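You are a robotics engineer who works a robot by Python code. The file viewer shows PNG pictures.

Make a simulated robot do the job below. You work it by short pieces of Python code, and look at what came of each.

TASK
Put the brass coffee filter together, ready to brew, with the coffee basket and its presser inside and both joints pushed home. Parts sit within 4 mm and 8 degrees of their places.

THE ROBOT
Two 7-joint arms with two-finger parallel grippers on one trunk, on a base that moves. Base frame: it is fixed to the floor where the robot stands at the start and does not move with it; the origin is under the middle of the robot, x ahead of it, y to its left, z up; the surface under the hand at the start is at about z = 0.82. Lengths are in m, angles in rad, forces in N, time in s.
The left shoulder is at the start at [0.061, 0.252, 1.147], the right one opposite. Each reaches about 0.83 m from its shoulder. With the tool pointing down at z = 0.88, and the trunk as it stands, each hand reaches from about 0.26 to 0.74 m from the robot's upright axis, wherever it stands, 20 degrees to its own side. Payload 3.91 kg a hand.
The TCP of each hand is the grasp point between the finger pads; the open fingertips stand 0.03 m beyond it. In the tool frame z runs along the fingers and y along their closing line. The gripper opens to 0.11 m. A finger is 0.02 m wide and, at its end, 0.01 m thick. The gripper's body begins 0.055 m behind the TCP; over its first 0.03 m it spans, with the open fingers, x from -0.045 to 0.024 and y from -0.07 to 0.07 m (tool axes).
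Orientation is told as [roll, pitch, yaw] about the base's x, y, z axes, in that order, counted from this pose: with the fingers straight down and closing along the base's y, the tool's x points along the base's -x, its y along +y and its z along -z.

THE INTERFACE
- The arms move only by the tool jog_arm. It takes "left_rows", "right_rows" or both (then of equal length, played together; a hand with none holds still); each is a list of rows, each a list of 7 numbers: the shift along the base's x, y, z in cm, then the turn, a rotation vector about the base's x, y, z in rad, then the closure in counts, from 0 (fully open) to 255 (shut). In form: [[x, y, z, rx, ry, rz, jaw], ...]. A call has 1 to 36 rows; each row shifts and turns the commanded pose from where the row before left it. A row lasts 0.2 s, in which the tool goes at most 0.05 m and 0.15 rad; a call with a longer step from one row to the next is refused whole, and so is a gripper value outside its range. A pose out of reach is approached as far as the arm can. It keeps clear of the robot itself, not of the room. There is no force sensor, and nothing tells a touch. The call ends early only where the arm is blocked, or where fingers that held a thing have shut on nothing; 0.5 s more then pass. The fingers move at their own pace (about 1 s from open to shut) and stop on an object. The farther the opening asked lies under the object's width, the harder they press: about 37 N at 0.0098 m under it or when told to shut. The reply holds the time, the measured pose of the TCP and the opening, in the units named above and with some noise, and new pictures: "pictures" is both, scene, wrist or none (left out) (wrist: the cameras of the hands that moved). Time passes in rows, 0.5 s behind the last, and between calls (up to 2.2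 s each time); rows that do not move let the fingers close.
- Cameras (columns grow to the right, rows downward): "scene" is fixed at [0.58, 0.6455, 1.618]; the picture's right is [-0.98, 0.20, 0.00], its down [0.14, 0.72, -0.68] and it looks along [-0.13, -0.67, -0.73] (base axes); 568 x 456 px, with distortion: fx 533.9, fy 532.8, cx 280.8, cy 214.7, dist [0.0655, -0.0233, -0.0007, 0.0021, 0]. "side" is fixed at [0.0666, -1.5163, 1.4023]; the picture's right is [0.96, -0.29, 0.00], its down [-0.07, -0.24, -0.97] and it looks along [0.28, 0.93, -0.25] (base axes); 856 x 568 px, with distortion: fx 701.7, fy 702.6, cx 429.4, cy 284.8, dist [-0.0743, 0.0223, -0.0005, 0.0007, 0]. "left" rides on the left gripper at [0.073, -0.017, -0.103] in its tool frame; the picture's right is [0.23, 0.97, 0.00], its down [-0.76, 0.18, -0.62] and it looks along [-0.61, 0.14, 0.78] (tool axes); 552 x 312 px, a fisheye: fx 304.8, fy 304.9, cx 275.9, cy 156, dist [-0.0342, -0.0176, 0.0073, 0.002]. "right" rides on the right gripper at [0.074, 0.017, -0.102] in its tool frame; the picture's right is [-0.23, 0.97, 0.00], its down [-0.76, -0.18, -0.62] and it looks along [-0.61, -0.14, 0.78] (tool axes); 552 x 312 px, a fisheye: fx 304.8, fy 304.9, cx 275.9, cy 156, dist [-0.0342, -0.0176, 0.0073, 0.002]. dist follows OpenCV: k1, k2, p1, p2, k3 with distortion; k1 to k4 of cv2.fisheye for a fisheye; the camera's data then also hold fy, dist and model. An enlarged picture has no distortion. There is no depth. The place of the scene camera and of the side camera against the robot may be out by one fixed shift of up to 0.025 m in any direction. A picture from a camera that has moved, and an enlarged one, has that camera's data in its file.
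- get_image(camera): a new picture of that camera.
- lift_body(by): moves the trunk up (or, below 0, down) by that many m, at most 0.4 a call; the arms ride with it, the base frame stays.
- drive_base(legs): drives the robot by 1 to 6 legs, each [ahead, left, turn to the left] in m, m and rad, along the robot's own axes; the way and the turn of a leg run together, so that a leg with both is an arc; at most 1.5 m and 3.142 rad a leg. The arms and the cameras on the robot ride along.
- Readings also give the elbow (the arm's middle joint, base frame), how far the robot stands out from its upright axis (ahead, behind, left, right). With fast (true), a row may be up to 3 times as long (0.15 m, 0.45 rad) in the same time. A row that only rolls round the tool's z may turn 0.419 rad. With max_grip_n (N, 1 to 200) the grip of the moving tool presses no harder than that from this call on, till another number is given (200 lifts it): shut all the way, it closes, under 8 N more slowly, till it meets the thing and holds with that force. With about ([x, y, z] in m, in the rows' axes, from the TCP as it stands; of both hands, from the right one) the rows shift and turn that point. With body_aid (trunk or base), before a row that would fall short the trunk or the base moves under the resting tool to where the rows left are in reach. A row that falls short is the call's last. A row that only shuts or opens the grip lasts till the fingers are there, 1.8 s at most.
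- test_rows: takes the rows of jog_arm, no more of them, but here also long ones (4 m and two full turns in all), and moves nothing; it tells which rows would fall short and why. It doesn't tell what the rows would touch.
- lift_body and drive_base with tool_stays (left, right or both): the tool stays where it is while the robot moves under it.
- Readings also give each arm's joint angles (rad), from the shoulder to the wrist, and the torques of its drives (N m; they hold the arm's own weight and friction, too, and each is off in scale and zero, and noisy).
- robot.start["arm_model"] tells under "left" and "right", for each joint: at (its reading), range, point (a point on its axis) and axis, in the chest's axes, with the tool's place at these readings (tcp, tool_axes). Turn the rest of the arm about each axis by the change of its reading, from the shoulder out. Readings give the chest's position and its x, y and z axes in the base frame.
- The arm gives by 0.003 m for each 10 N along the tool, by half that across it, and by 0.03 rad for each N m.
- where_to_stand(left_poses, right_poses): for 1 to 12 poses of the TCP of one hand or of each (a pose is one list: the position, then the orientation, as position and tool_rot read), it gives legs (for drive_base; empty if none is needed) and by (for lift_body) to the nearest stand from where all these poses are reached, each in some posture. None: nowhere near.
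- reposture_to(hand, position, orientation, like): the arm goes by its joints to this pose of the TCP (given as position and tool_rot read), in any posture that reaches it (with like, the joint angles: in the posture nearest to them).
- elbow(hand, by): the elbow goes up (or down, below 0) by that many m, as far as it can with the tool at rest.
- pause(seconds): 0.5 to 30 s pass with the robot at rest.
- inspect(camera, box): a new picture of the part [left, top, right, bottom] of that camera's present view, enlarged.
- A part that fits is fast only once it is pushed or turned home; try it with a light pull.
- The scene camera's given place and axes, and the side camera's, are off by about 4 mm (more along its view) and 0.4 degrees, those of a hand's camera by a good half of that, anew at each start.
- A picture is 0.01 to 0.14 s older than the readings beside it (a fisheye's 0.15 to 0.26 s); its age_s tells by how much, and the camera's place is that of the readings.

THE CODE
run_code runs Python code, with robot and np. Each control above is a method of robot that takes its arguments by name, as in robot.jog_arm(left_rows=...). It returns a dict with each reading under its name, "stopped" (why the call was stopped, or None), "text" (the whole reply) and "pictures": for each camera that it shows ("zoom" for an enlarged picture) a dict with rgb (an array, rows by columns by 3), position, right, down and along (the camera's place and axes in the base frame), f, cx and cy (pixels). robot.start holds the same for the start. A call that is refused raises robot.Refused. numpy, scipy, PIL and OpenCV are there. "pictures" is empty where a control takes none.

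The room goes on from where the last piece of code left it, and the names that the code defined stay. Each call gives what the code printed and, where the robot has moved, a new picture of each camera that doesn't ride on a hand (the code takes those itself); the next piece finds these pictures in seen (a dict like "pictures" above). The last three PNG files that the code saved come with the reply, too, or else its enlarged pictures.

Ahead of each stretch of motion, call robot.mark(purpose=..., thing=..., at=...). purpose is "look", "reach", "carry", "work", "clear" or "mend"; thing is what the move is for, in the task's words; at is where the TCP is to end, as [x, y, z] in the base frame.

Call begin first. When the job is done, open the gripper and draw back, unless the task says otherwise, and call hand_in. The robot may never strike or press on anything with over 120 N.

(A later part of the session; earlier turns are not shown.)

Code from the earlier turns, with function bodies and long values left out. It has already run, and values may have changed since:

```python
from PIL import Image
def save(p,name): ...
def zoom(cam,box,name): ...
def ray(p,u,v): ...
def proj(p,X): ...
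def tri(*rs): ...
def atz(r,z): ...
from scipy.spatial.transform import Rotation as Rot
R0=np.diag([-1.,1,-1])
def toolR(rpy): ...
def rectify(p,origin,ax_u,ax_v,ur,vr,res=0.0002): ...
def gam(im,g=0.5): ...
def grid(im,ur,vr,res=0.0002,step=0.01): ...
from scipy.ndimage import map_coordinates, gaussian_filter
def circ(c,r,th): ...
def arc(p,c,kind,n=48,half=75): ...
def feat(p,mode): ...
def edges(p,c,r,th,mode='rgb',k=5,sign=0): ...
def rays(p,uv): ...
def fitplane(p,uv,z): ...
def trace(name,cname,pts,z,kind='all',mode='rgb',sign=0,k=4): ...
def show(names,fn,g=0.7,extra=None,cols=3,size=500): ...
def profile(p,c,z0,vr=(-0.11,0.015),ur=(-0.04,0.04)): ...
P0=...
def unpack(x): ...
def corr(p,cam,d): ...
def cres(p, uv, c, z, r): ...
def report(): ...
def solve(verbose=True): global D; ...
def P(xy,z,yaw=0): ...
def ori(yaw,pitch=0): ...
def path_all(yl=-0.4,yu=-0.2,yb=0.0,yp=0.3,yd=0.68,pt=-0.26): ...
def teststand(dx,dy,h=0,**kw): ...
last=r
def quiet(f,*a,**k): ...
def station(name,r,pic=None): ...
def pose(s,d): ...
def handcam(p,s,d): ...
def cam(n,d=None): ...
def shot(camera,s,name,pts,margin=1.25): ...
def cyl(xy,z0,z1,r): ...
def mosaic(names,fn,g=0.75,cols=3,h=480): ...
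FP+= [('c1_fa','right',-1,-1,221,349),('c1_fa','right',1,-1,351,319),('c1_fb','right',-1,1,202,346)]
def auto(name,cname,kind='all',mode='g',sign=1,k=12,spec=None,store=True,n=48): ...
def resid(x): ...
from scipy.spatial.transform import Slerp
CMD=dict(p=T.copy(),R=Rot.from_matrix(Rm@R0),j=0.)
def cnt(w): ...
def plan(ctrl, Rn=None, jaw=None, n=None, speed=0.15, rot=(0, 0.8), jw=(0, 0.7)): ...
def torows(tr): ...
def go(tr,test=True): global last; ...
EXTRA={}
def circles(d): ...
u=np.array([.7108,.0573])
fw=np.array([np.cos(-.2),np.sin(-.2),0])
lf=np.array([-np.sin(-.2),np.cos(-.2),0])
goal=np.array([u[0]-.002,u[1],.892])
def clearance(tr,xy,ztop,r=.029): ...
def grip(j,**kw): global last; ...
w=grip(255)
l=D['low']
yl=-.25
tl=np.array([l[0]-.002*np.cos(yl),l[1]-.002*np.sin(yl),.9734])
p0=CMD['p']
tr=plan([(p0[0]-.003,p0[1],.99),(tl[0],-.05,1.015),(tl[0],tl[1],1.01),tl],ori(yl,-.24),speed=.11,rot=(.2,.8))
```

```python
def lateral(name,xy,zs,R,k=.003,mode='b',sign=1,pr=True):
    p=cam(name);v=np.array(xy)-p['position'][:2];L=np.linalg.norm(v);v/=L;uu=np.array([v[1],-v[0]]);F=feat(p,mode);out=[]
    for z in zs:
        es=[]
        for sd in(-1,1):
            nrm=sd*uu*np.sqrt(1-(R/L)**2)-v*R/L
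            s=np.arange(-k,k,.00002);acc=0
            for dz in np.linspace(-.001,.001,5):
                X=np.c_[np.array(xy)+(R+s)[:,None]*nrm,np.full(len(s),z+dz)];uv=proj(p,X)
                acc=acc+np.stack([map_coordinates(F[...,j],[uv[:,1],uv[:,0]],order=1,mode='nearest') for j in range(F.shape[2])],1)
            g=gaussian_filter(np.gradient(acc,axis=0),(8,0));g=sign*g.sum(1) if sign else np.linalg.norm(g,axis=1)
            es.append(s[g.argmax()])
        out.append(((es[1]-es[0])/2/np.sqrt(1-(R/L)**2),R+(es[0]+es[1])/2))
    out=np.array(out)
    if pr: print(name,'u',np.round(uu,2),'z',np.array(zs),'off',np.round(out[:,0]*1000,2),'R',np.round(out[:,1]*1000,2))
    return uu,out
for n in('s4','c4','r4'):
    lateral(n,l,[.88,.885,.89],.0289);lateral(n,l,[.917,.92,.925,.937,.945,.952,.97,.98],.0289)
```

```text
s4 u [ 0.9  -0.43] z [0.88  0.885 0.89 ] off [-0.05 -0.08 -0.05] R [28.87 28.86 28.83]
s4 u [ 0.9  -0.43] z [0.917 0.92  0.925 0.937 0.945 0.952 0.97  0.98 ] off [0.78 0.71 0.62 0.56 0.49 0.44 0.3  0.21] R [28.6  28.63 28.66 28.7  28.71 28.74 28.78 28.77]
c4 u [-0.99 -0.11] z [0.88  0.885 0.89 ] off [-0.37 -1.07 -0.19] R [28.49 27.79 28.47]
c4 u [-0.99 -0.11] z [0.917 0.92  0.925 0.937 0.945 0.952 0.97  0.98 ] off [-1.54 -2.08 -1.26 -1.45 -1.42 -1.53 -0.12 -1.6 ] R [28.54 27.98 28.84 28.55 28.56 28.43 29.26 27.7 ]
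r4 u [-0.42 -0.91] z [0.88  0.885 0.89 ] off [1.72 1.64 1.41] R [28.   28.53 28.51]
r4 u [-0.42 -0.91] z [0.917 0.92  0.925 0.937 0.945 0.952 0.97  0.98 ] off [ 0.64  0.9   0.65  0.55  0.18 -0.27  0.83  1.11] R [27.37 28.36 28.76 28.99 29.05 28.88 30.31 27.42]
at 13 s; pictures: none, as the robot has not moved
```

```python
feat0=feat
def feat(p,mode):
    if mode=='y':
        im=p['rgb'].astype(float);return gaussian_filter(((im[...,2]+6)/(im[...,1]+6))[...,None],(0.8,0.8,0))
    return feat0(p,mode)
shot('scene','s4','c4b',cyl(l,.875,.93,.031),1.0);shot('scene','s4','c4c',cyl(l,.93,.99,.031),1.0)
for n,zs in(('c4b',[.865,.88,.885,.89]),('c4b',[.917,.92,.925,.937]),('c4c',[.937,.945,.952,.968,.975,.98]),('r4',[.88,.885,.89]),('r4',[.925,.937,.945])):
    lateral(n,l,zs,.0289,mode='y')
for n,kind in (('s4',(25,170)),('r4',(-110,110)),('c4c',(15,90))):
    for z in (.986,.987): auto(n,'x',kind,spec=(l,z,.0281),k=14,store=False)
auto('r4','x',(-70,70),spec=(l,D['tz']+D['Hl'],.0281),k=14,store=False)
auto('c4b','x',(-70,70),spec=(l,D['tz']+D['Hl'],.0281),k=5,store=False)
mosaic(['c4b','c4c'],'m.png',h=0)
```

```text
c4b u [-0.99 -0.11] z [0.865 0.88  0.885 0.89 ] off [ 0.03 -0.08  0.02  0.02] R [27.63 28.56 27.1  28.48]
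c4b u [-0.99 -0.11] z [0.917 0.92  0.925 0.937] off [-1.24 -1.95 -1.14 -1.21] R [28.66 27.95 28.82 28.67]
c4c u [-0.99 -0.11] z [0.937 0.945 0.952 0.968 0.975 0.98 ] off [-1.23 -1.17 -1.49 -1.23 -1.02 -1.02] R [28.63 28.65 28.31 28.55 28.38 28.32]
r4 u [-0.42 -0.91] z [0.88  0.885 0.89 ] off [1.72 1.76 1.78] R [27.98 28.56 28.84]
r4 u [-0.42 -0.91] z [0.925 0.937 0.945] off [ 0.64  0.63 -0.87] R [28.75 29.02 27.05]
s4 x shift (1, 1) [ 680.   -201.06   27.68] z 0.9860 0.07 mm 18
s4 x shift (0, 5) [ 678.49 -204.35   27.57] z 0.9870 0.06 mm 18
r4 x shift (-4, 0) [ 679.5  -200.47   27.91] z 0.9860 0.04 mm 29
r4 x shift (-4, -5) [ 678.28 -199.9    27.53] z 0.9870 0.04 mm 29
c4c x shift (-3, 10) [ 678.68 -196.19   26.19] z 0.9860 0.04 mm 9
c4c x shift (-2, 14) [ 678.73 -194.93   26.37] z 0.9870 0.05 mm 9
r4 x shift (-8, -2) [ 678.62 -201.43   27.99] z 0.8941 0.02 mm 14
c4b x shift (0, 1) [ 679.81 -198.88   27.48] z 0.8941 0.15 mm 14
at 13 s; pictures: m.png
```

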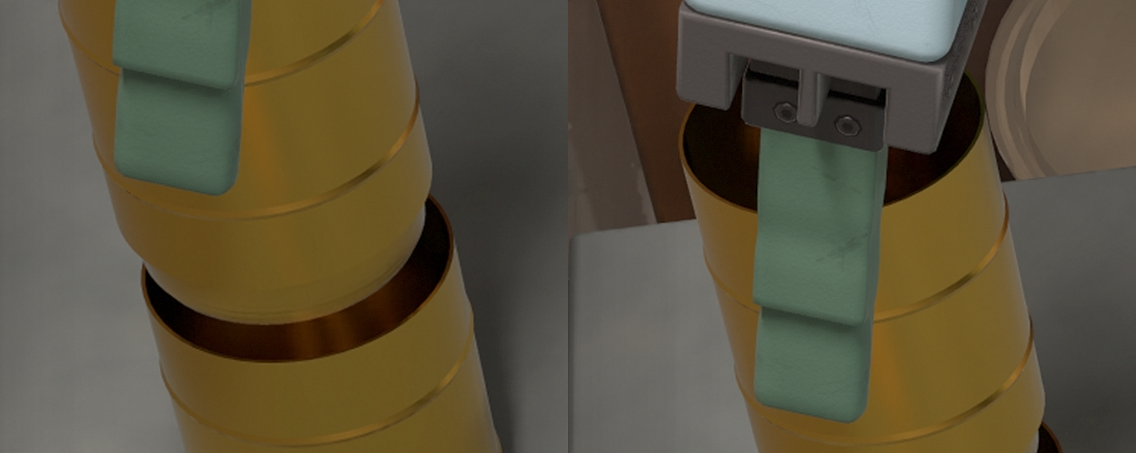

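```python
p0=CMD['p'].copy();seat=p0+[-.0011,-.0010,-.019]
robot.mark(purpose='work',thing='upper chamber into the lower chamber (first joint)',at=seat.tolist())
go(plan([seat+[0,0,.016],seat+[0,0,.012],seat],Rot.from_rotvec([.005,0,0])*CMD['R'],n=7,rot=(0,.4)))
station('s5',last)
shot('side','s5','s5',cyl(l,.87,.975,.035),1.05)
shot('scene','s5','c5',cyl(l,.87,.92,.031),1.0)
mosaic(['s5','c5'],'m.png',h=0)
Image.fromarray(np.hstack([profile(cam('s4'),l,.87,vr=(-.13,0)),profile(cam('s5'),l,.87,vr=(-.13,0))])).save('prof.png')
lateral('s5',l,[.88,.885,.89,.91,.93,.95],.0289);
```

```text
t 14.1 stopped None cmd [ 0.6769 -0.2006  0.9544] read [0.6769, -0.2004, 0.957] [0.003, -0.243, -0.25] w 0.0566
  q [2.155, 0.899, -1.805, 1.292, -1.637, 1.304, -2.285] tau [11.01, -1.75, 7.61, -1.19, -0.12, -0.35, -0.16] elbow [0.3576, -0.3306, 1.1663] chest [0.0205, 0.1064, 1.1544]
station s5 reading [ 0.6769 -0.2004  0.957 ] [0.003, -0.243, -0.25] from cam [ 0.677  -0.2     0.9582] [ 0.0037 -0.2413 -0.2506]
s5 u [ 0.9  -0.43] z [0.88  0.885 0.89  0.91  0.93  0.95 ] off [-0.16 -0.19 -0.18 -0.63 -0.66 -0.76] R [28.86 28.87 28.84 28.81 28.72 28.76]
at 14 s; pictures: scene, side, m.png, prof.png
```

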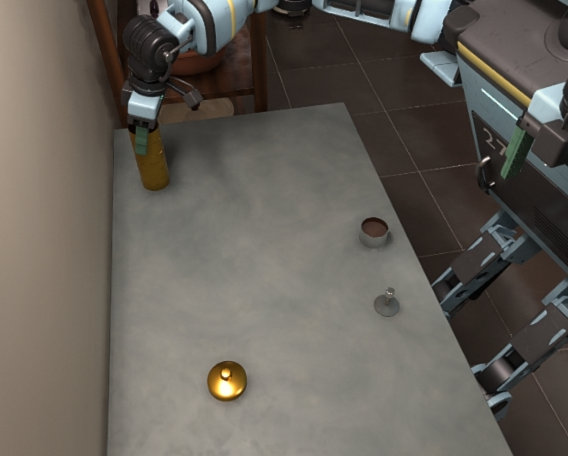

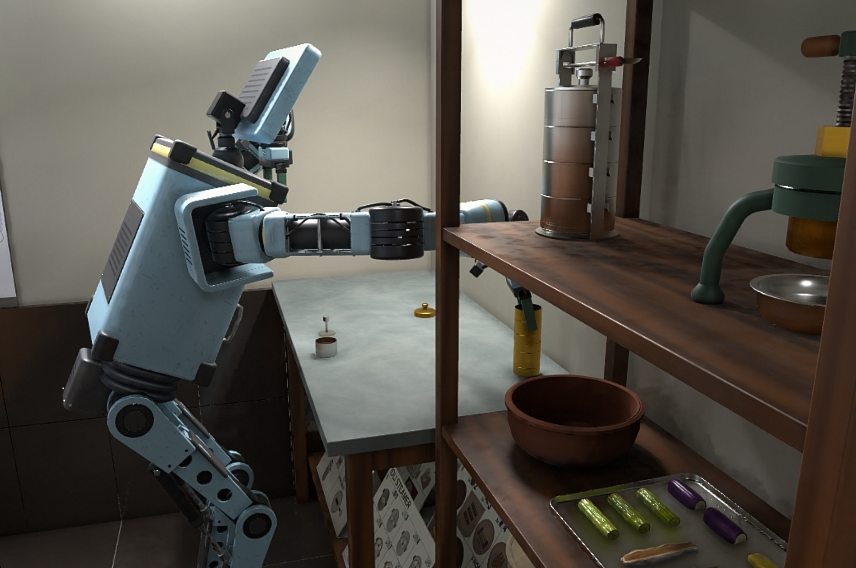

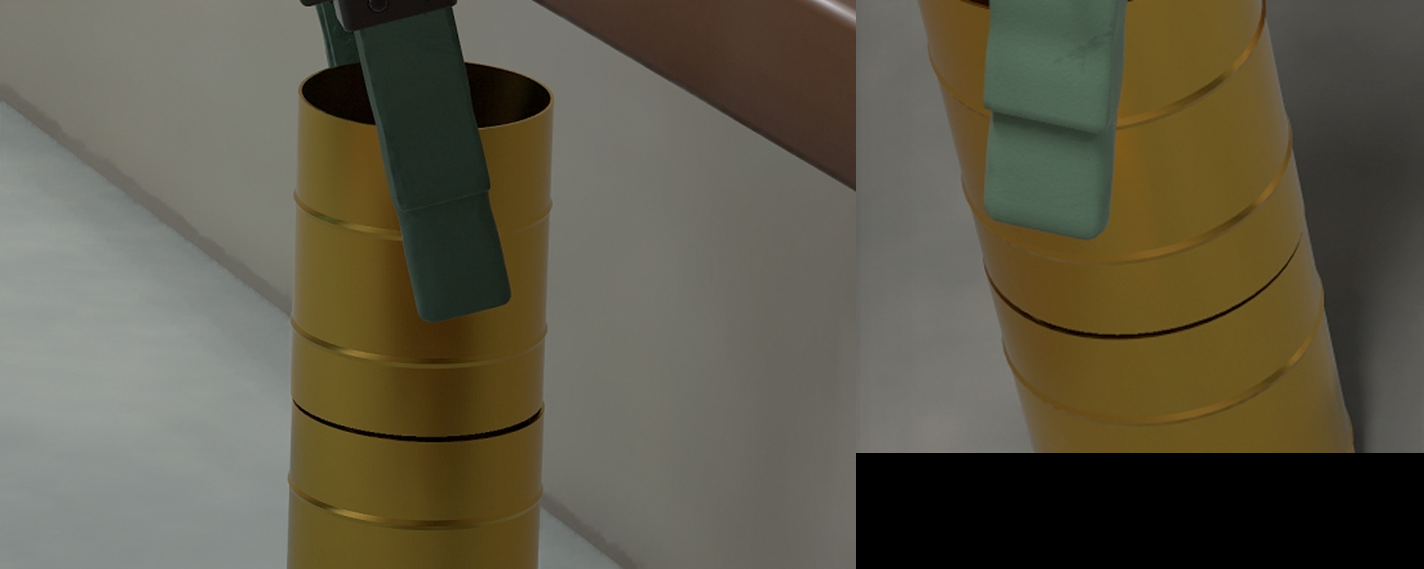

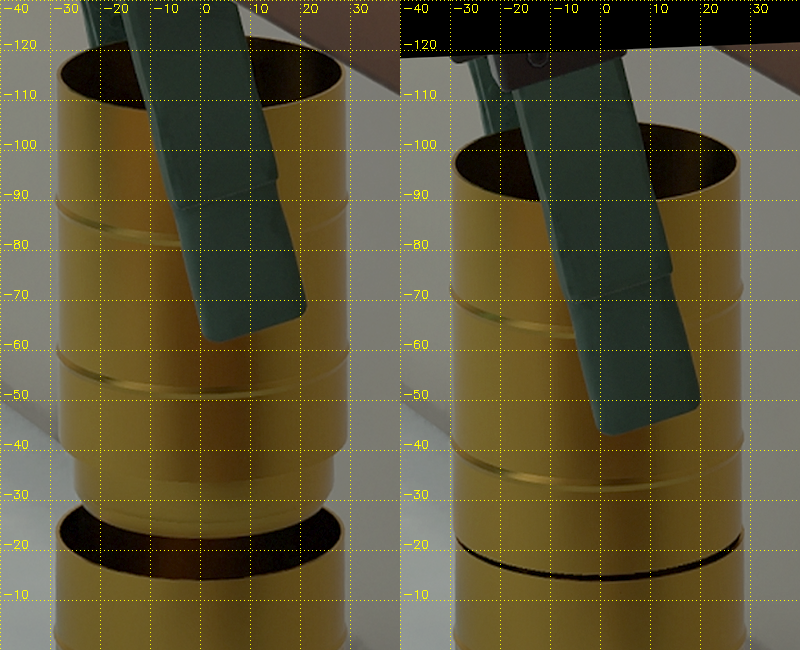

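```python
fw=np.array([np.cos(yl),np.sin(yl),0]);seat=CMD['p']+fw*.0004-[0,0,.0005]
pr=seat+fw*.001-[0,0,.0095]
robot.mark(purpose='work',thing='first joint: push the upper chamber home',at=seat.tolist())
go(plan([pr],n=4))
station('s6',last)
shot('side','s6','s6',cyl(l,.82,.975,.035),1.05)
shot('scene','s6','c6',cyl(l,.87,.92,.031),1.0)
mosaic(['s6','c6'],'m.png',h=0)
Image.fromarray(np.hstack([profile(cam('s5'),l,.82,vr=(-.17,0.015)),profile(cam('s6'),l,.82,vr=(-.17,0.015))])).save('prof.png')
lateral('s6',l,[.83,.86,.885,.91,.93,.95],.0289);
```

```text
t 15.0 stopped None cmd [ 0.6783 -0.2009  0.9444] read [0.6777, -0.2003, 0.9568] [-0.001, -0.242, -0.249] w 0.0566
  q [2.149, 0.892, -1.803, 1.278, -1.637, 1.302, -2.292] tau [5.34, -1.95, 3.54, 0.58, 0.52, -0.84, 0.09] elbow [0.3634, -0.3334, 1.1681] chest [0.0189, 0.1057, 1.1554]
station s6 reading [ 0.6777 -0.2003  0.9568] [-0.001, -0.242, -0.249] from cam [ 0.6783 -0.2001  0.9573] [ 0.0009 -0.2417 -0.251 ]
s6 u [ 0.9  -0.43] z [0.83  0.86  0.885 0.91  0.93  0.95 ] off [-0.25 -0.31 -0.35 -0.46 -0.38 -0.48] R [28.83 28.83 28.83 28.98 28.68 28.7 ]
at 15 s; pictures: scene, side, m.png, prof.png
```

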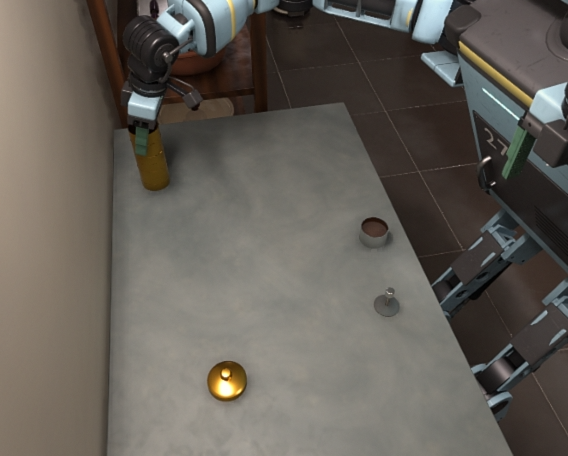

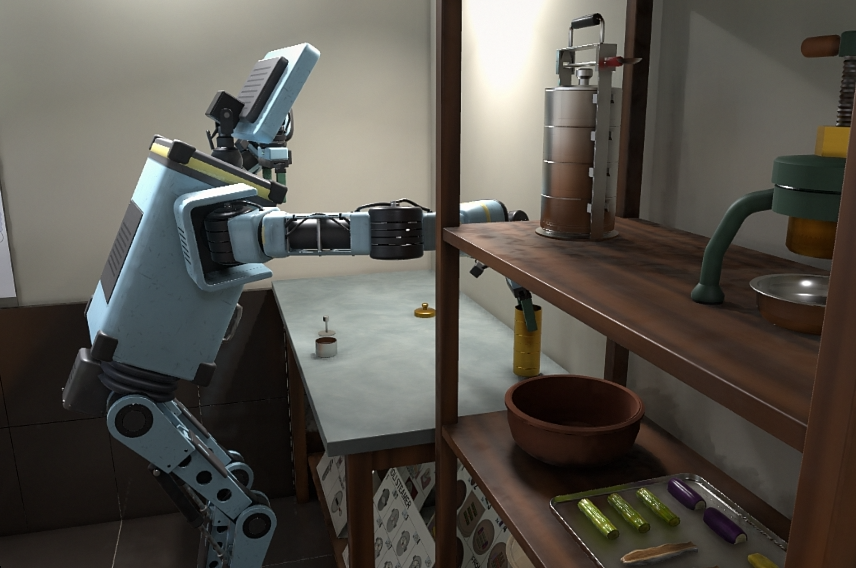

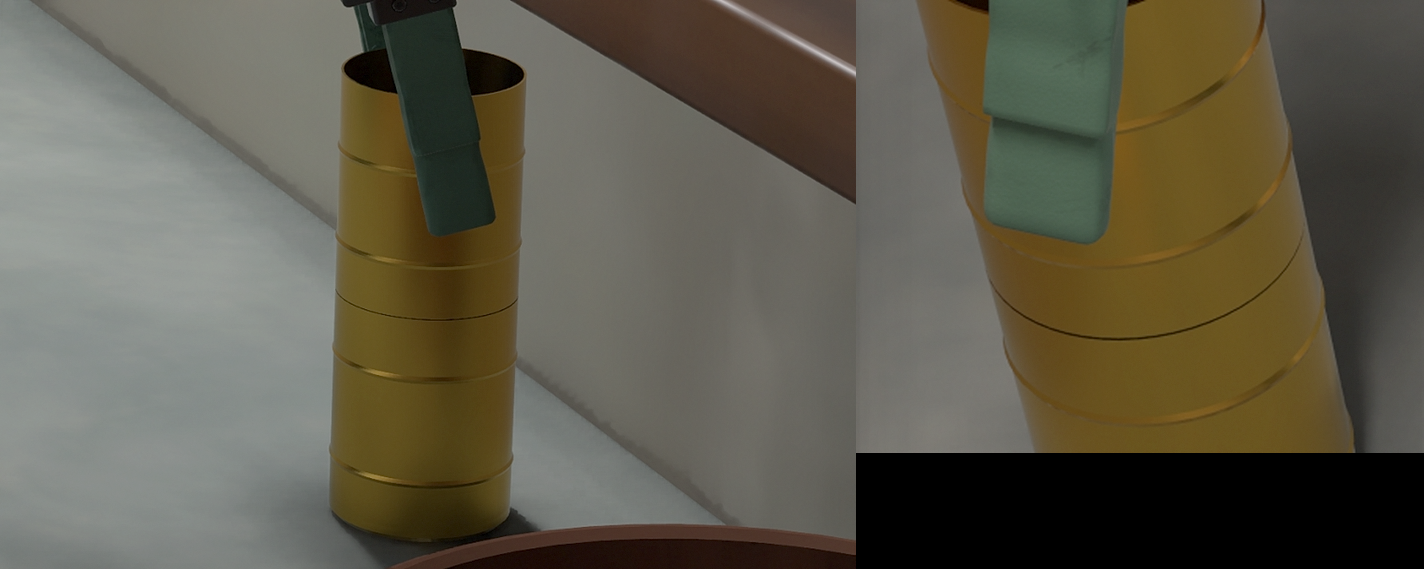

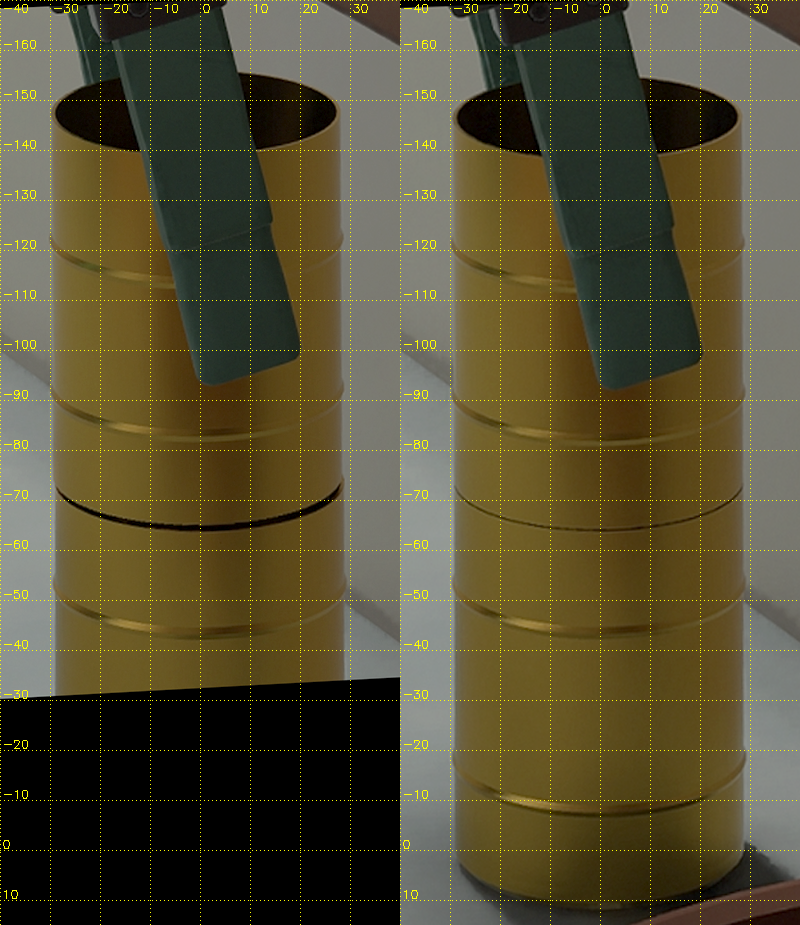

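```python
seat[2]=.9550
robot.mark(purpose='work',thing='first joint: light pull on the upper chamber',at=(seat+[0,0,.005]).tolist())
go(plan([seat+[0,0,.005]],n=4))
station('s7',last)
shot('side','s7','s7',cyl(l,.82,.975,.035),1.05)
shot('scene','s7','c7',cyl(l,.82,.92,.031),1.05)
mosaic(['s7','c7'],'m.png',h=0)
Image.fromarray(np.hstack([profile(cam('s6'),l,.82,vr=(-.17,0.015)),profile(cam('s7'),l,.82,vr=(-.17,0.015))])).save('prof.png')
lateral('s7',l,[.83,.86,.885,.91,.93,.95],.0289);
```

```text
t 16.2 stopped None cmd [ 0.6773 -0.2007  0.96  ] read [0.6779, -0.201, 0.9596] [0.006, -0.243, -0.25] w 0.0565
  q [2.157, 0.901, -1.796, 1.29, -1.637, 1.312, -2.29] tau [13.48, -1.7, 8.68, -1.07, -0.4, -0.3, -0.16] elbow [0.3602, -0.3315, 1.1684] chest [0.0203, 0.1069, 1.1548]
station s7 reading [ 0.6779 -0.201   0.9596] [0.006, -0.243, -0.25] from cam [ 0.679  -0.2005  0.9609] [ 0.0052 -0.242  -0.2503]
s7 u [ 0.9  -0.43] z [0.83  0.86  0.885 0.91  0.93  0.95 ] off [-0.19 -0.26 -0.32 -0.2  -0.22 -0.31] R [28.85 28.82 28.84 28.72 28.7  28.75]
at 16 s; pictures: scene, side, m.png, prof.png
```

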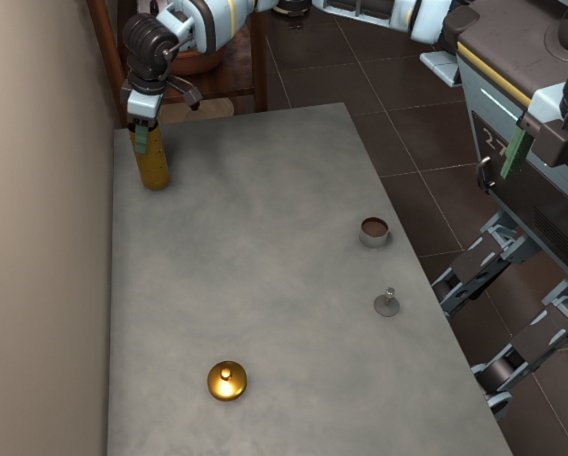

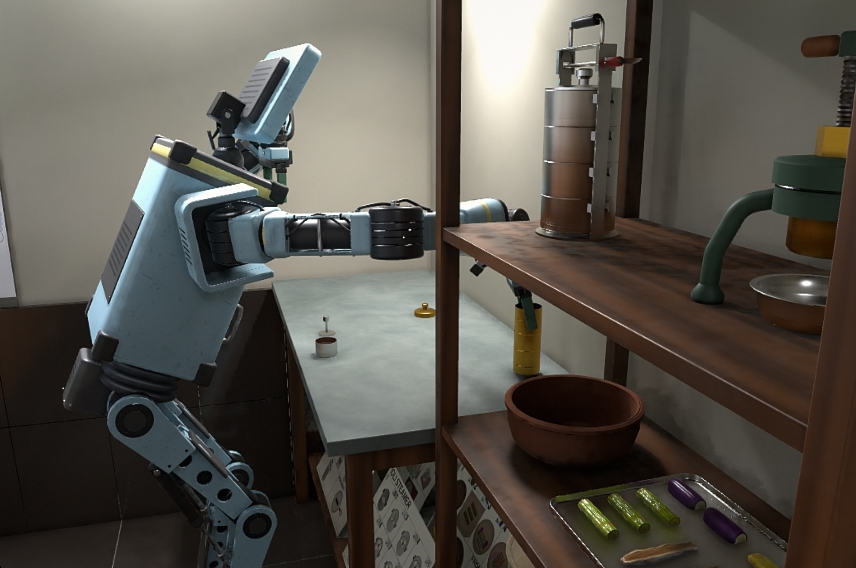

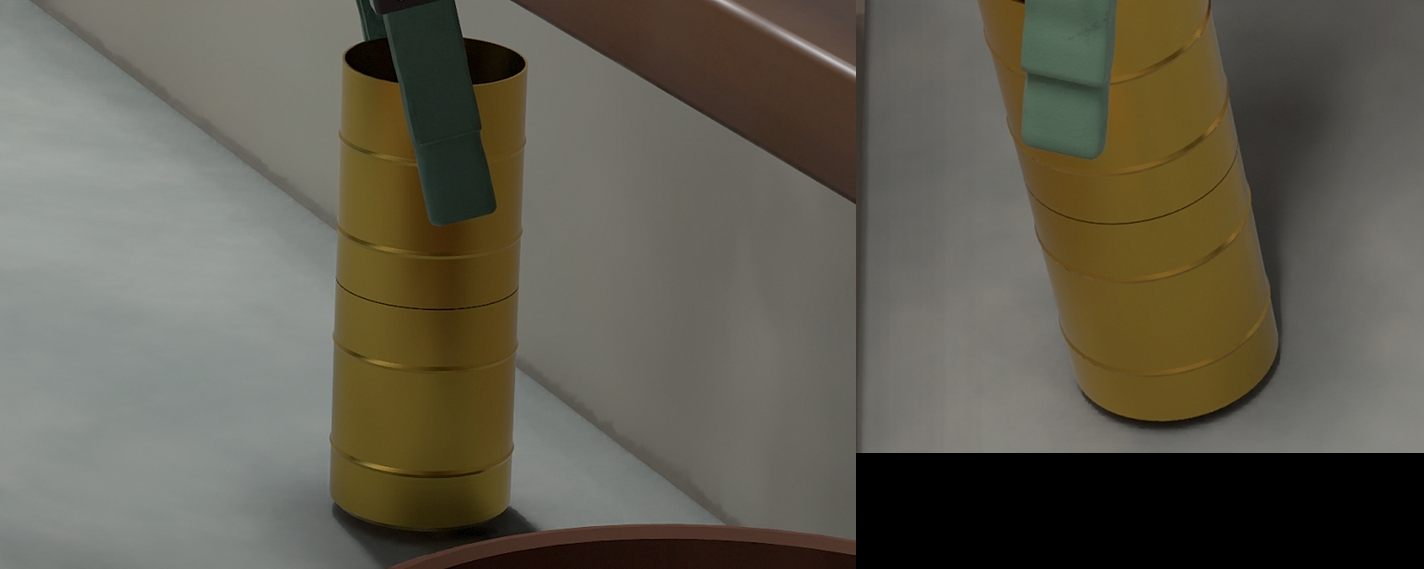

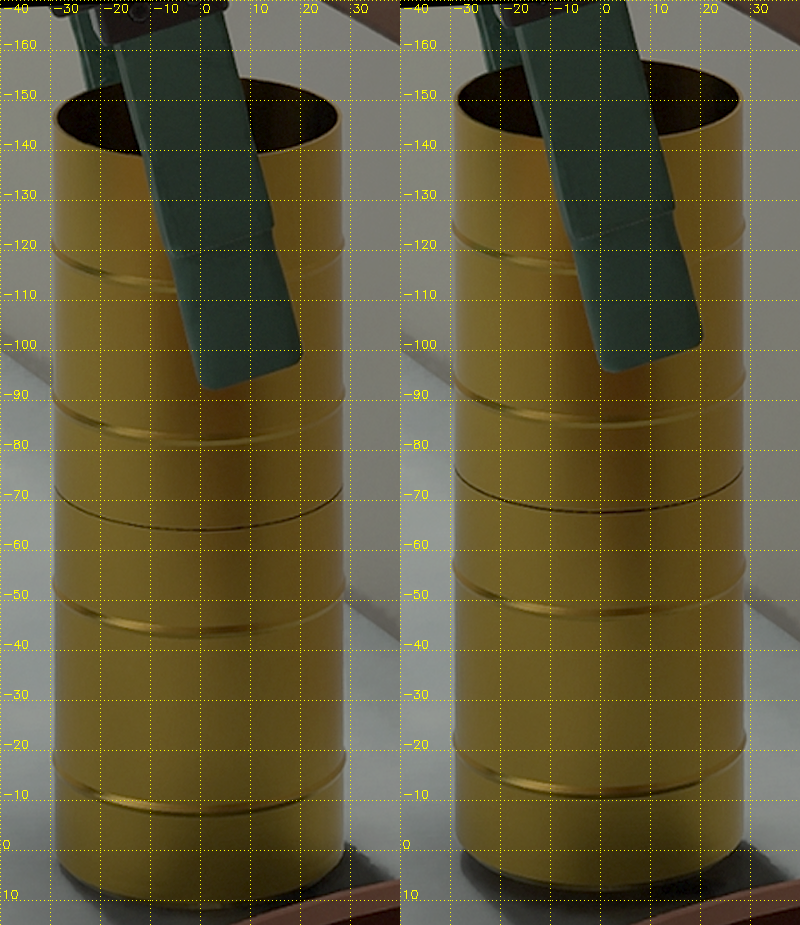

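```python
robot.mark(purpose='carry',thing='joined chambers back on the counter',at=seat.tolist())
go(plan([seat+[0,0,.0003]],n=3))
robot.mark(purpose='clear',thing='upper chamber of the brass coffee filter',at=seat.tolist())
grip(cnt(.082))
b=D['bask'];p0=CMD['p'].copy()
tr=plan([p0-fw*.08+[0,0,.05],(.40,-.03,1.0),(*b,.97),(*b,.897)],ori(0.1),cnt(.016),speed=.15,rot=(.2,.85),jw=(.35,.8))
print(np.array([t[0] for t in tr]));c=clearance(tr,l,.967);print(c);assert min(c)>8
robot.mark(purpose='reach',thing='coffee basket',at=[float(b[0]),float(b[1]),.875])
go(tr)
save(station('s8',last),'w.png')
shot('right','s8','r8',cyl(b,.82,.875,.028),1.1)
shot('side','s8','s8',cyl(b,.82,.91,.03),1.05)
shot('scene','s8','c8',cyl(b,.82,.88,.03),1.05)
mosaic(['r8','s8','c8'],'m.png',h=0)
```

```text
t 17.0 stopped None cmd [ 0.6773 -0.2007  0.9553] read [0.6781, -0.2004, 0.9569] [0.005, -0.243, -0.25] w 0.0565
  q [2.15, 0.899, -1.798, 1.286, -1.639, 1.306, -2.29] tau [12.2, -1.05, 8.72, -0.72, -0.48, -0.46, -0.08] elbow [0.3603, -0.3285, 1.1684] chest [0.0202, 0.1068, 1.1549]
t 17.6 grip 65 asked 0.0820 w 0.0815 None [0.6794, -0.2012, 0.9557] [0.005, -0.243, -0.25] tau [11.86, -0.68, 8.56, -0.67, -0.27, -0.41, -0.09]
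[[ 0.6737 -0.1997  0.9575]
 [ 0.6629 -0.196   0.9632]
 [ 0.645  -0.1882  0.9704]
 [ 0.6207 -0.1759  0.9773]
 [ 0.5911 -0.1591  0.9831]
 [ 0.5572 -0.1387  0.9871]
 [ 0.5204 -0.1155  0.989 ]
 [ 0.4819 -0.0906  0.9887]
 [ 0.4429 -0.0651  0.9861]
 [ 0.4048 -0.04    0.9809]
 [ 0.3691 -0.0164  0.973 ]
 [ 0.3371  0.0044  0.9622]
 [ 0.3106  0.0214  0.9482]
 [ 0.2917  0.0332  0.9311]
 [ 0.2822  0.0391  0.9137]
 [ 0.2798  0.0405  0.9013]
 [ 0.2796  0.0406  0.897 ]]
[np.float64(10.7), np.float64(11.0), np.float64(11.7), np.float64(16.2), np.float64(33.2), np.float64(61.5), np.float64(97.6), np.float64(137.5), np.float64(180.9), np.float64(226.3), np.float64(271.4), np.float64(314.3), np.float64(352.7), np.float64(384.1), np.float64(405.1), np.float64(414.2), np.float64(416.4)]
t 21.4 stopped None cmd [0.2796 0.0406 0.897 ] read [0.2799, 0.039, 0.8984] [-0.002, 0.002, 0.104] w 0.0159
  q [2.072, 0.576, -1.861, 2.471, -1.749, 1.377, -1.141] tau [8.7, -0.96, 6.76, 1.27, 0.13, 0.06, -0.09] elbow [0.406, -0.2326, 1.1514] chest [0.0199, 0.1066, 1.1557]
station s8 reading [0.2799 0.039  0.8984] [-0.002, 0.002, 0.104] from cam [0.2796 0.0397 0.898 ] [-0.0039  0.0005  0.0994]
at 21 s; pictures: scene, side, w.png, m.png
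```

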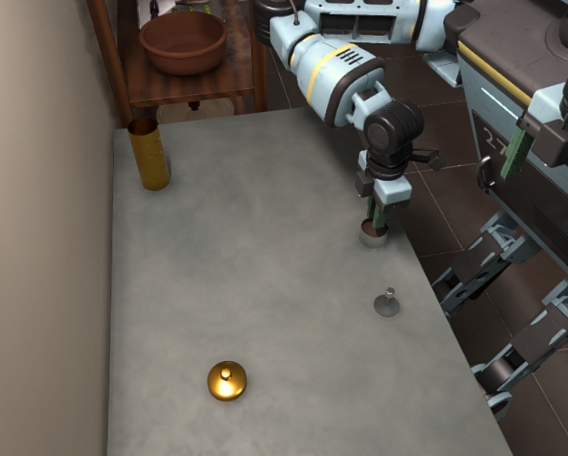

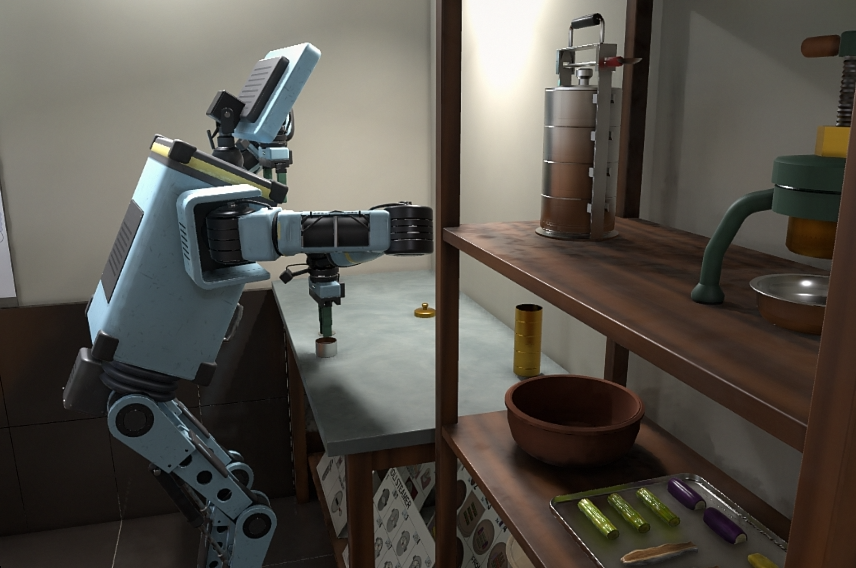

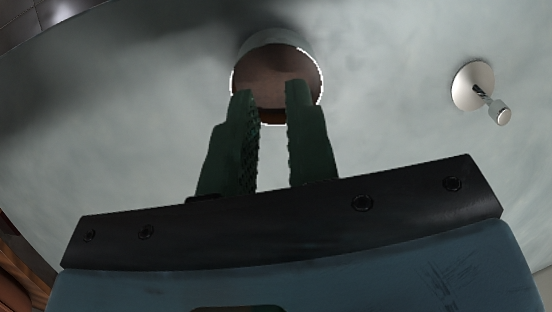

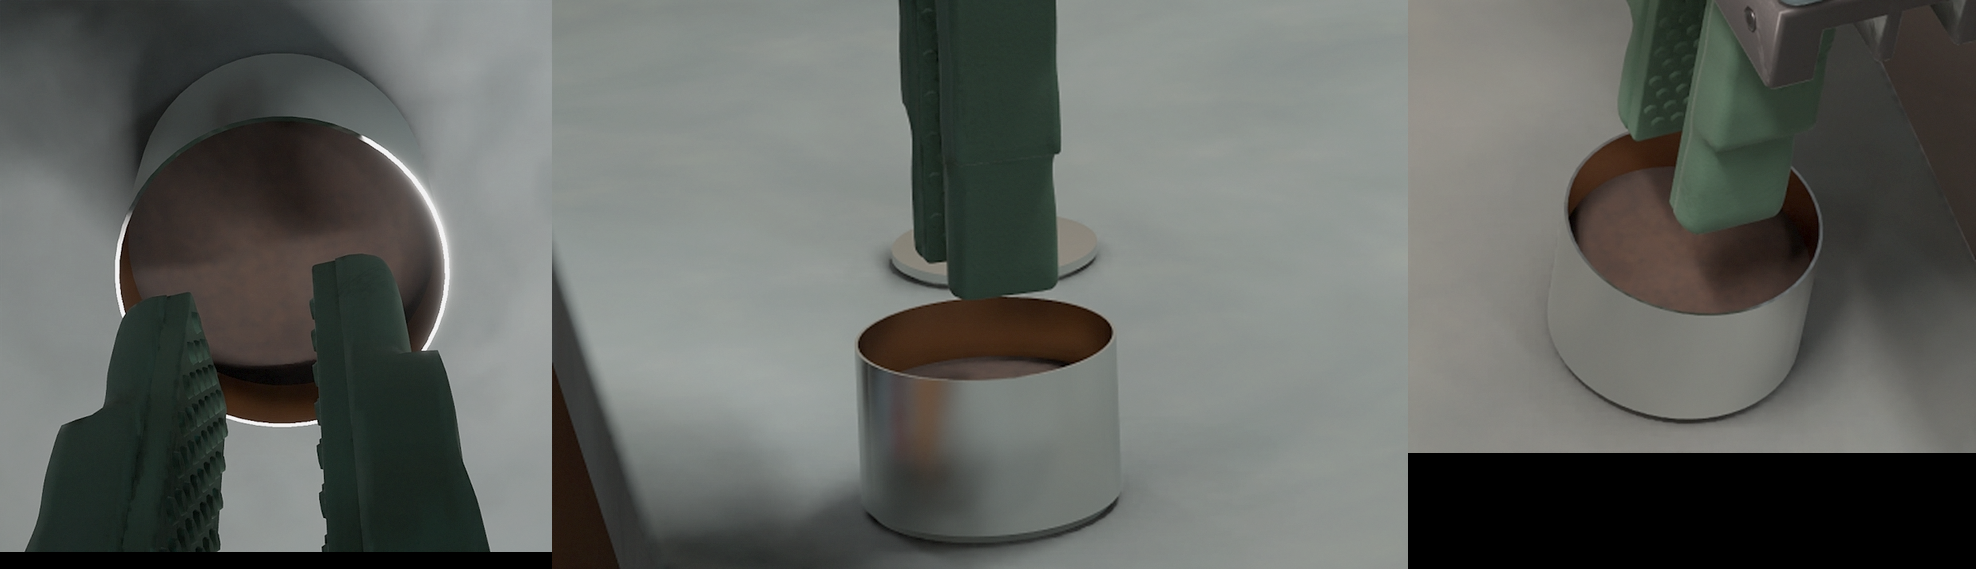

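```python
auto('r8','bask_in',(-100,100),'b',1,k=12)
shot('right','s8','r8p',cyl(D['press'],.82,.87,.024),1.1);auto('r8p','disc',(100,260),'lin',-1,k=14,store=False)
FP+=[('r8','right',1,-1,189,292),('r8','right',1,1,313,266),('c8','right',-1,-1,232,140),('c8','right',-1,1,262,207)]
P0['stk']=([.6797,-.2003],[1,1]);P0['zs']=([.9665],[.003]);D['stk']=np.array([.6797,-.2003]);D['zs']=.9665
EXTRA['stk_in']=lambda d:(d['stk'],d['zs'],d['Ri']);EXTRA['stk_out']=lambda d:(d['stk'],d['zs'],d['Ro'])
shot('side','s8','s8k',cyl(l,.94,.975,.032),1.05);shot('scene','s8','c8k',cyl(l,.94,.975,.032),1.05)
auto('s8k','stk_in',k=8);auto('c8k','stk_in',(-65,65),k=8)
auto('r3_up','up2_in',(-110,110),k=20);auto('r4','low_in',(-70,70),k=14)
solve(['tz','stk','zs','bask','press','lid','Ts8','Rs8','Ts3','Ts4','tright','rright','fz','fy','fw','Hb','Rbi','Rbo','Ri','Ro'])
T,Rm=pose('s8',D);print(T,Rot.from_matrix(Rm@R0).as_euler('xyz'),'tip z',T[2]-D['fz'],'rim',D['tz']+D['Hb'])
for nm,uv in(('c8',(1655-1408,168)),('s8',(1000-552,357))):
    o,d=ray(cam(nm),*uv);e=o[:2]-D['bask'];t=np.roots([d[:2]@d[:2],2*e@d[:2],e@e-D['Rbi']**2]).max();print('coffee z',(o+t*d)[2])
mosaic(['r8p','s8k','c8k'],'m.png',h=0)
ur,vr=(-.035,.035),(-.05,.04)
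Image.fromarray(grid(gam(rectify(cam('r8'),T+Rm[:,0]*.0098,Rm[:,1],Rm[:,2],ur,vr,.000125)),ur,vr,.000125,.005)).save('fing.png')
```

```text
r8 bask_in shift (5, -7) [278.36  41.48  24.57] z 0.8531 0.02 mm 26
r8p disc shift (-8, -7) [300.8  187.59  22.19] z 0.8222 0.25 mm 9
s8k stk_in shift (4, -3) [ 681.08 -198.86   28.02] z 0.9665 0.06 mm 48
c8k stk_in shift (-5, 0) [ 680.33 -199.52   27.46] z 0.9665 0.17 mm 14
r3_up up2_in shift (6, 4) [711.38  57.9   27.77] z 0.9043 0.01 mm 29
r4 low_in shift (-8, -2) [ 678.6  -201.42   27.98] z 0.8941 0.03 mm 14
tz 0.8191 +- [1.]
bask [0.2795 0.0408] +- [0.5 0.5]
press [0.3033 0.1911] +- [0.5 0.5]
lid [0.5902 0.2757] +- [0.6 0.6]
Ri 0.0281 +- [0.1]
Ro 0.0289 +- [0.1]
Rbi 0.0249 +- [0.1]
Rbo 0.0256 +- [0.1]
Hb 0.0334 +- [0.3]
fw 0.0097 +- [0.1]
fy 0.0558 +- [0.1]
fz 0.0304 +- [0.8]
tright [0.0017 0.0034 0.0003] +- [0.3 0.6 0.7]
rright [-0.0027  0.0003 -0.    ] +- [1.4 1.5 1.5]
Ts3 [-0.0012 -0.0005  0.0001] +- [0.6 0.5 0.6]
Ts4 [0.0011 0.0011 0.0002] +- [0.6 0.6 0.9]
Ts8 [ 0.0003 -0.0003 -0.0001] +- [0.5 0.5 0.6]
Rs8 [-0.0005 -0.     -0.0001] +- [1.5 1.5 2.5]
stk [ 0.6809 -0.2006] +- [0.6 0.6]
zs 0.9663 +- [0.9]
cost 45.77137897213809 1044
[0.2801 0.039  0.8982] [-0.0034  0.0013  0.1016] tip z 0.8677295850503455 rim 0.852556248976554
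coffee z 0.8400113056298955
coffee z 0.8397295815161304
at 21 s; pictures: m.png, fing.png
```

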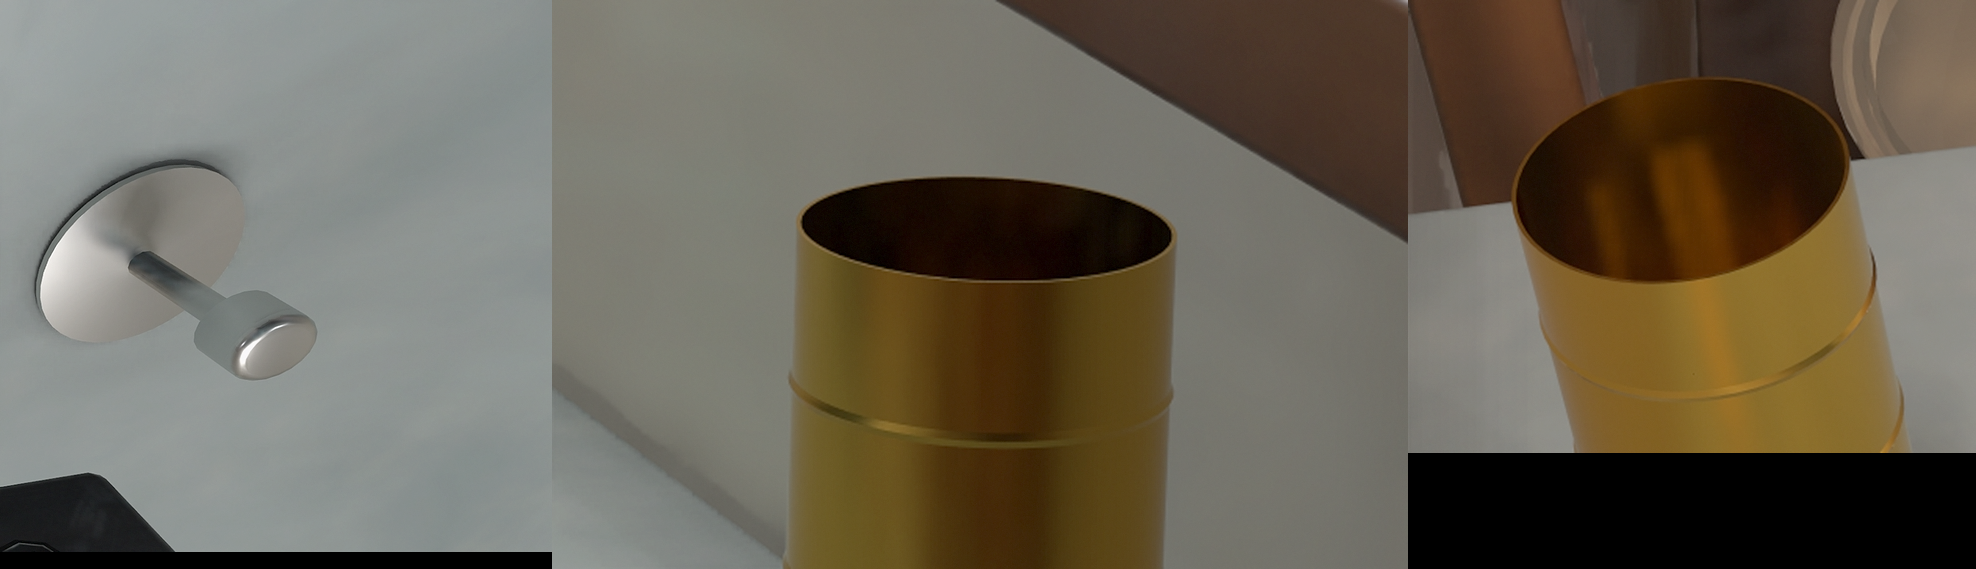

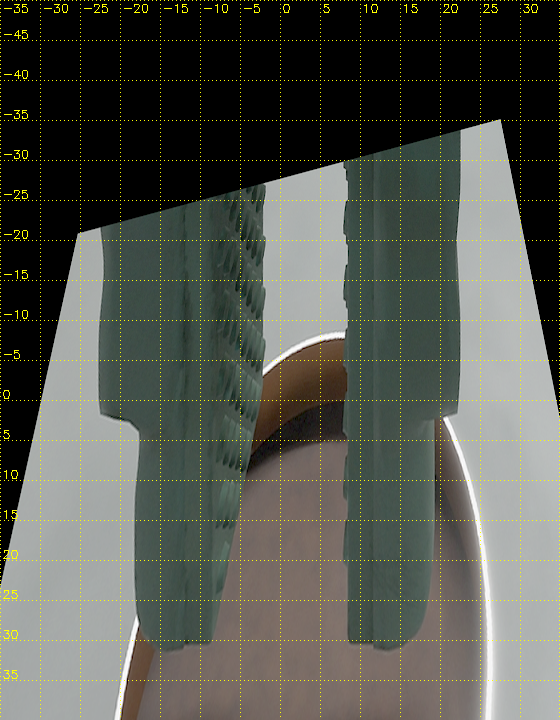

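```python
b=D['bask'];dl=np.array([b[0],b[1],D['tz']+D['Hb']-.008+D['fz']])-T;g=CMD['p']+dl;print(dl)
robot.mark(purpose='reach',thing='coffee basket',at=g.tolist())
go(plan([g+[0,0,.017],g+[0,0,.012],g],n=5))
w=grip(cnt(.0285))
save(station('s9',last),'w.png')
shot('right','s9','r9',cyl(b,.82,.86,.028),1.1)
shot('side','s9','s9',cyl(b,.82,.885,.03),1.05)
shot('scene','s9','c9',cyl(b,.82,.87,.03),1.05)
mosaic(['r9','s9','c9'],'m.png',h=0)
```

```text
[-0.0006  0.0018 -0.0232]
t 22.7 stopped None cmd [0.279  0.0424 0.8738] read [0.2789, 0.0428, 0.8762] [-0.004, 0.002, 0.104] w 0.0159
  q [2.019, 0.557, -1.899, 2.445, -1.826, 1.365, -1.133] tau [8.64, -0.5, 5.89, 1.52, -0.28, 0.01, -0.06] elbow [0.407, -0.2309, 1.1362] chest [0.02, 0.1066, 1.1557]
t 23.2 grip 189 asked 0.0285 w 0.0246 None [0.2788, 0.0428, 0.8762] [-0.004, 0.002, 0.104] tau [8.27, -0.46, 6.82, 1.32, -0.06, -0.06, -0.14]
station s9 reading [0.2788 0.0428 0.8762] [-0.004, 0.002, 0.104] from cam [0.2801 0.0424 0.8762] [-0.0025  0.0011  0.0989]
at 23 s; pictures: scene, side, w.png, m.png
```

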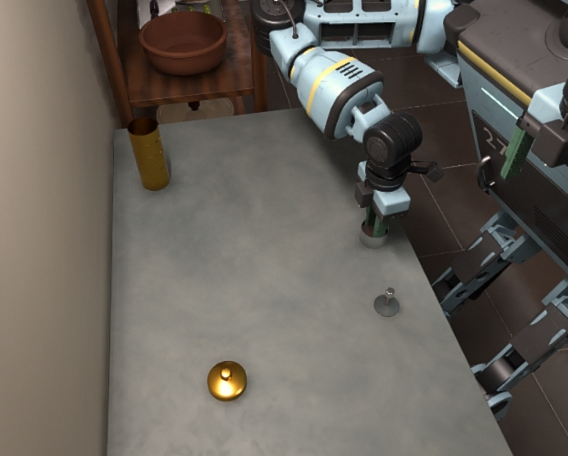

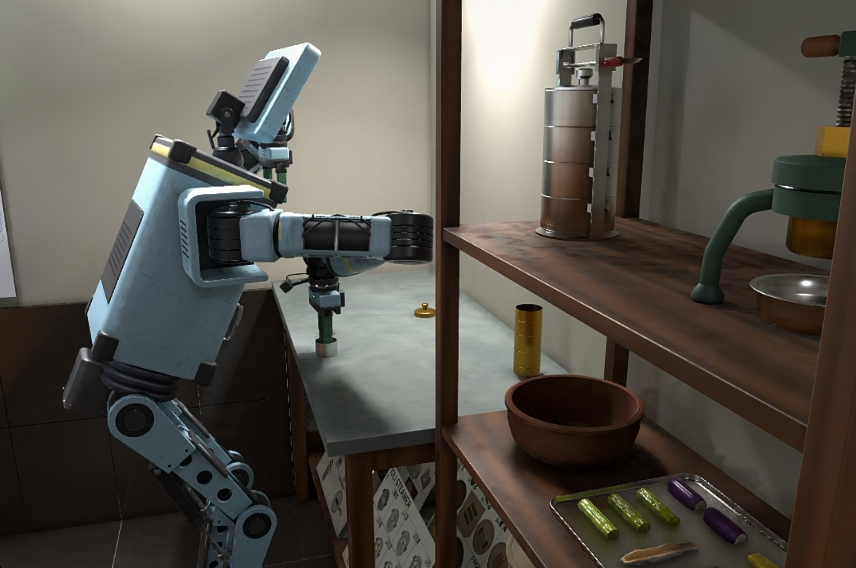

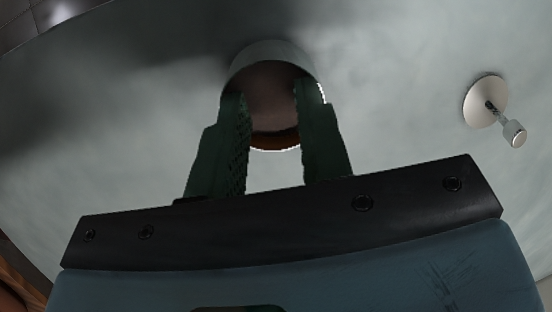

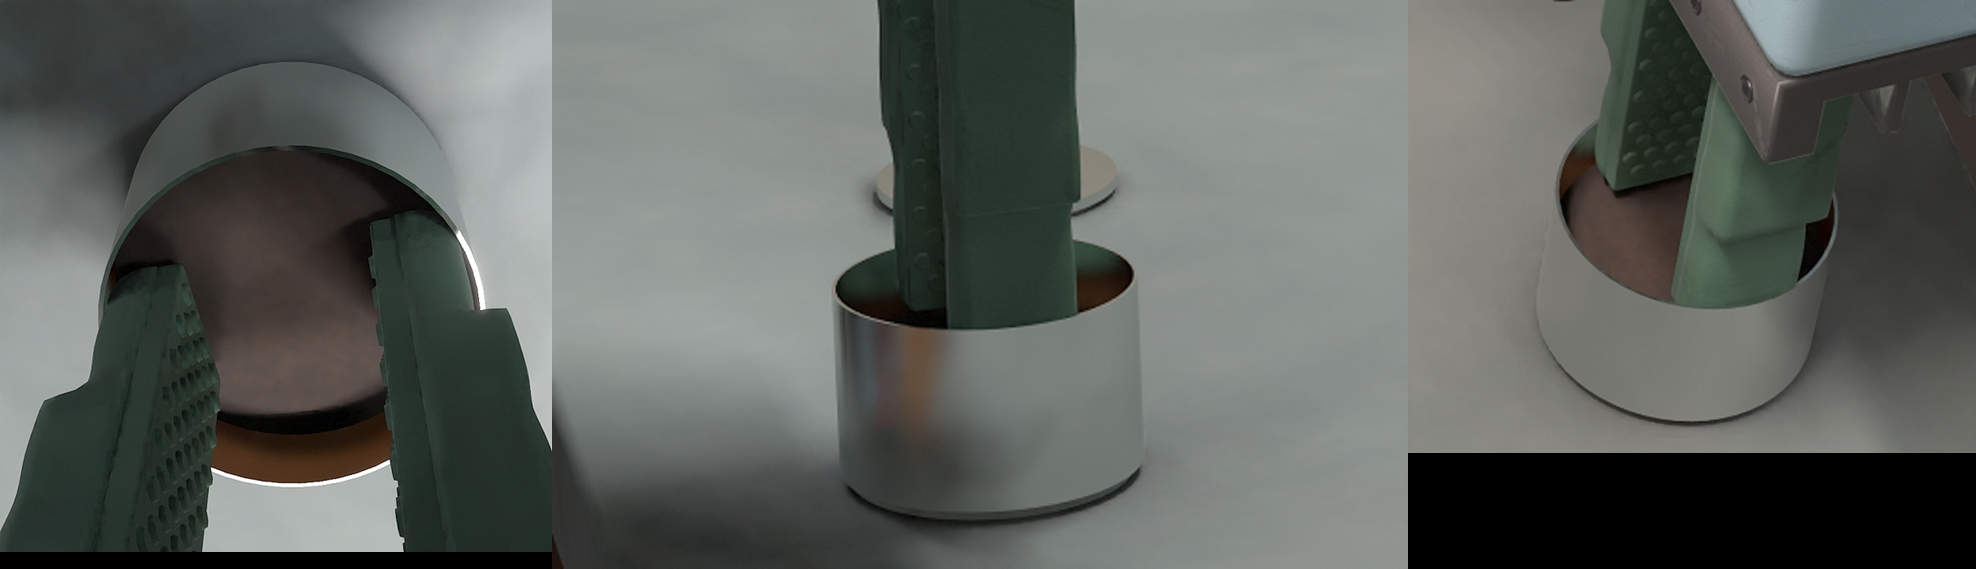

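```python
def inhand(name,s,ztool,r,kind,mode='b',sign=1,k=14):
    T,Rm=pose(s,D);c=T+Rm[:,2]*ztool;q=auto(name,'x',kind,mode,sign,spec=(c[:2],c[2],r),k=k,store=False)
    o=cam(name)['position'];X=o+(np.array([q[0],q[1],c[2]])-o)*r/q[2]
    print('  in tool (mm)',Rm.T@(X-T)*1000,'world',X);return X
inhand('r9','s9',.0235,D['Rbi'],'all')
p0=CMD['p'].copy();k=D['stk']
robot.mark(purpose='carry',thing='coffee basket',at=[float(k[0]),float(k[1]),.9705])
go(plan([p0+[0,0,.012],p0+[.005,-.002,.02]],n=3))
station('s10',last)
shot('right','s10','r10',cyl(b+[.005,0],.84,.88,.028),1.1)
shot('side','s10','s10',cyl(b+[.005,0],.82,.9,.03),1.05)
inhand('r10','s10',.0235,D['Rbi'],'all')
mosaic(['r10','s10'],'m.png',h=0)
```

```text
r9 x shift (1, 3) [279.92  42.53  25.12] z 0.8527 0.05 mm 34
  in tool (mm) [ 0.1956  0.1234 22.291 ] world [0.2792 0.0426 0.8539]
t 24.1 stopped None cmd [0.284  0.0404 0.8938] read [0.2834, 0.0398, 0.8955] [-0.002, 0.0, 0.104] w 0.0247
  q [2.08, 0.576, -1.876, 2.459, -1.754, 1.363, -1.154] tau [8.11, 0.85, 6.41, 1.17, -0.09, -0.08, -0.14] elbow [0.4057, -0.2344, 1.1562] chest [0.02, 0.1066, 1.1552]
station s10 reading [0.2834 0.0398 0.8955] [-0.002, 0.0, 0.104] from cam [0.2848 0.0386 0.8955] [-0.0007  0.0001  0.1011]
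r10 x shift (-1, 3) [284.63  38.9   25.1 ] z 0.8720 0.06 mm 32
  in tool (mm) [ 0.1383 -0.1471 22.3938] world [0.284  0.039  0.8731]
at 24 s; pictures: scene, side, m.png
```

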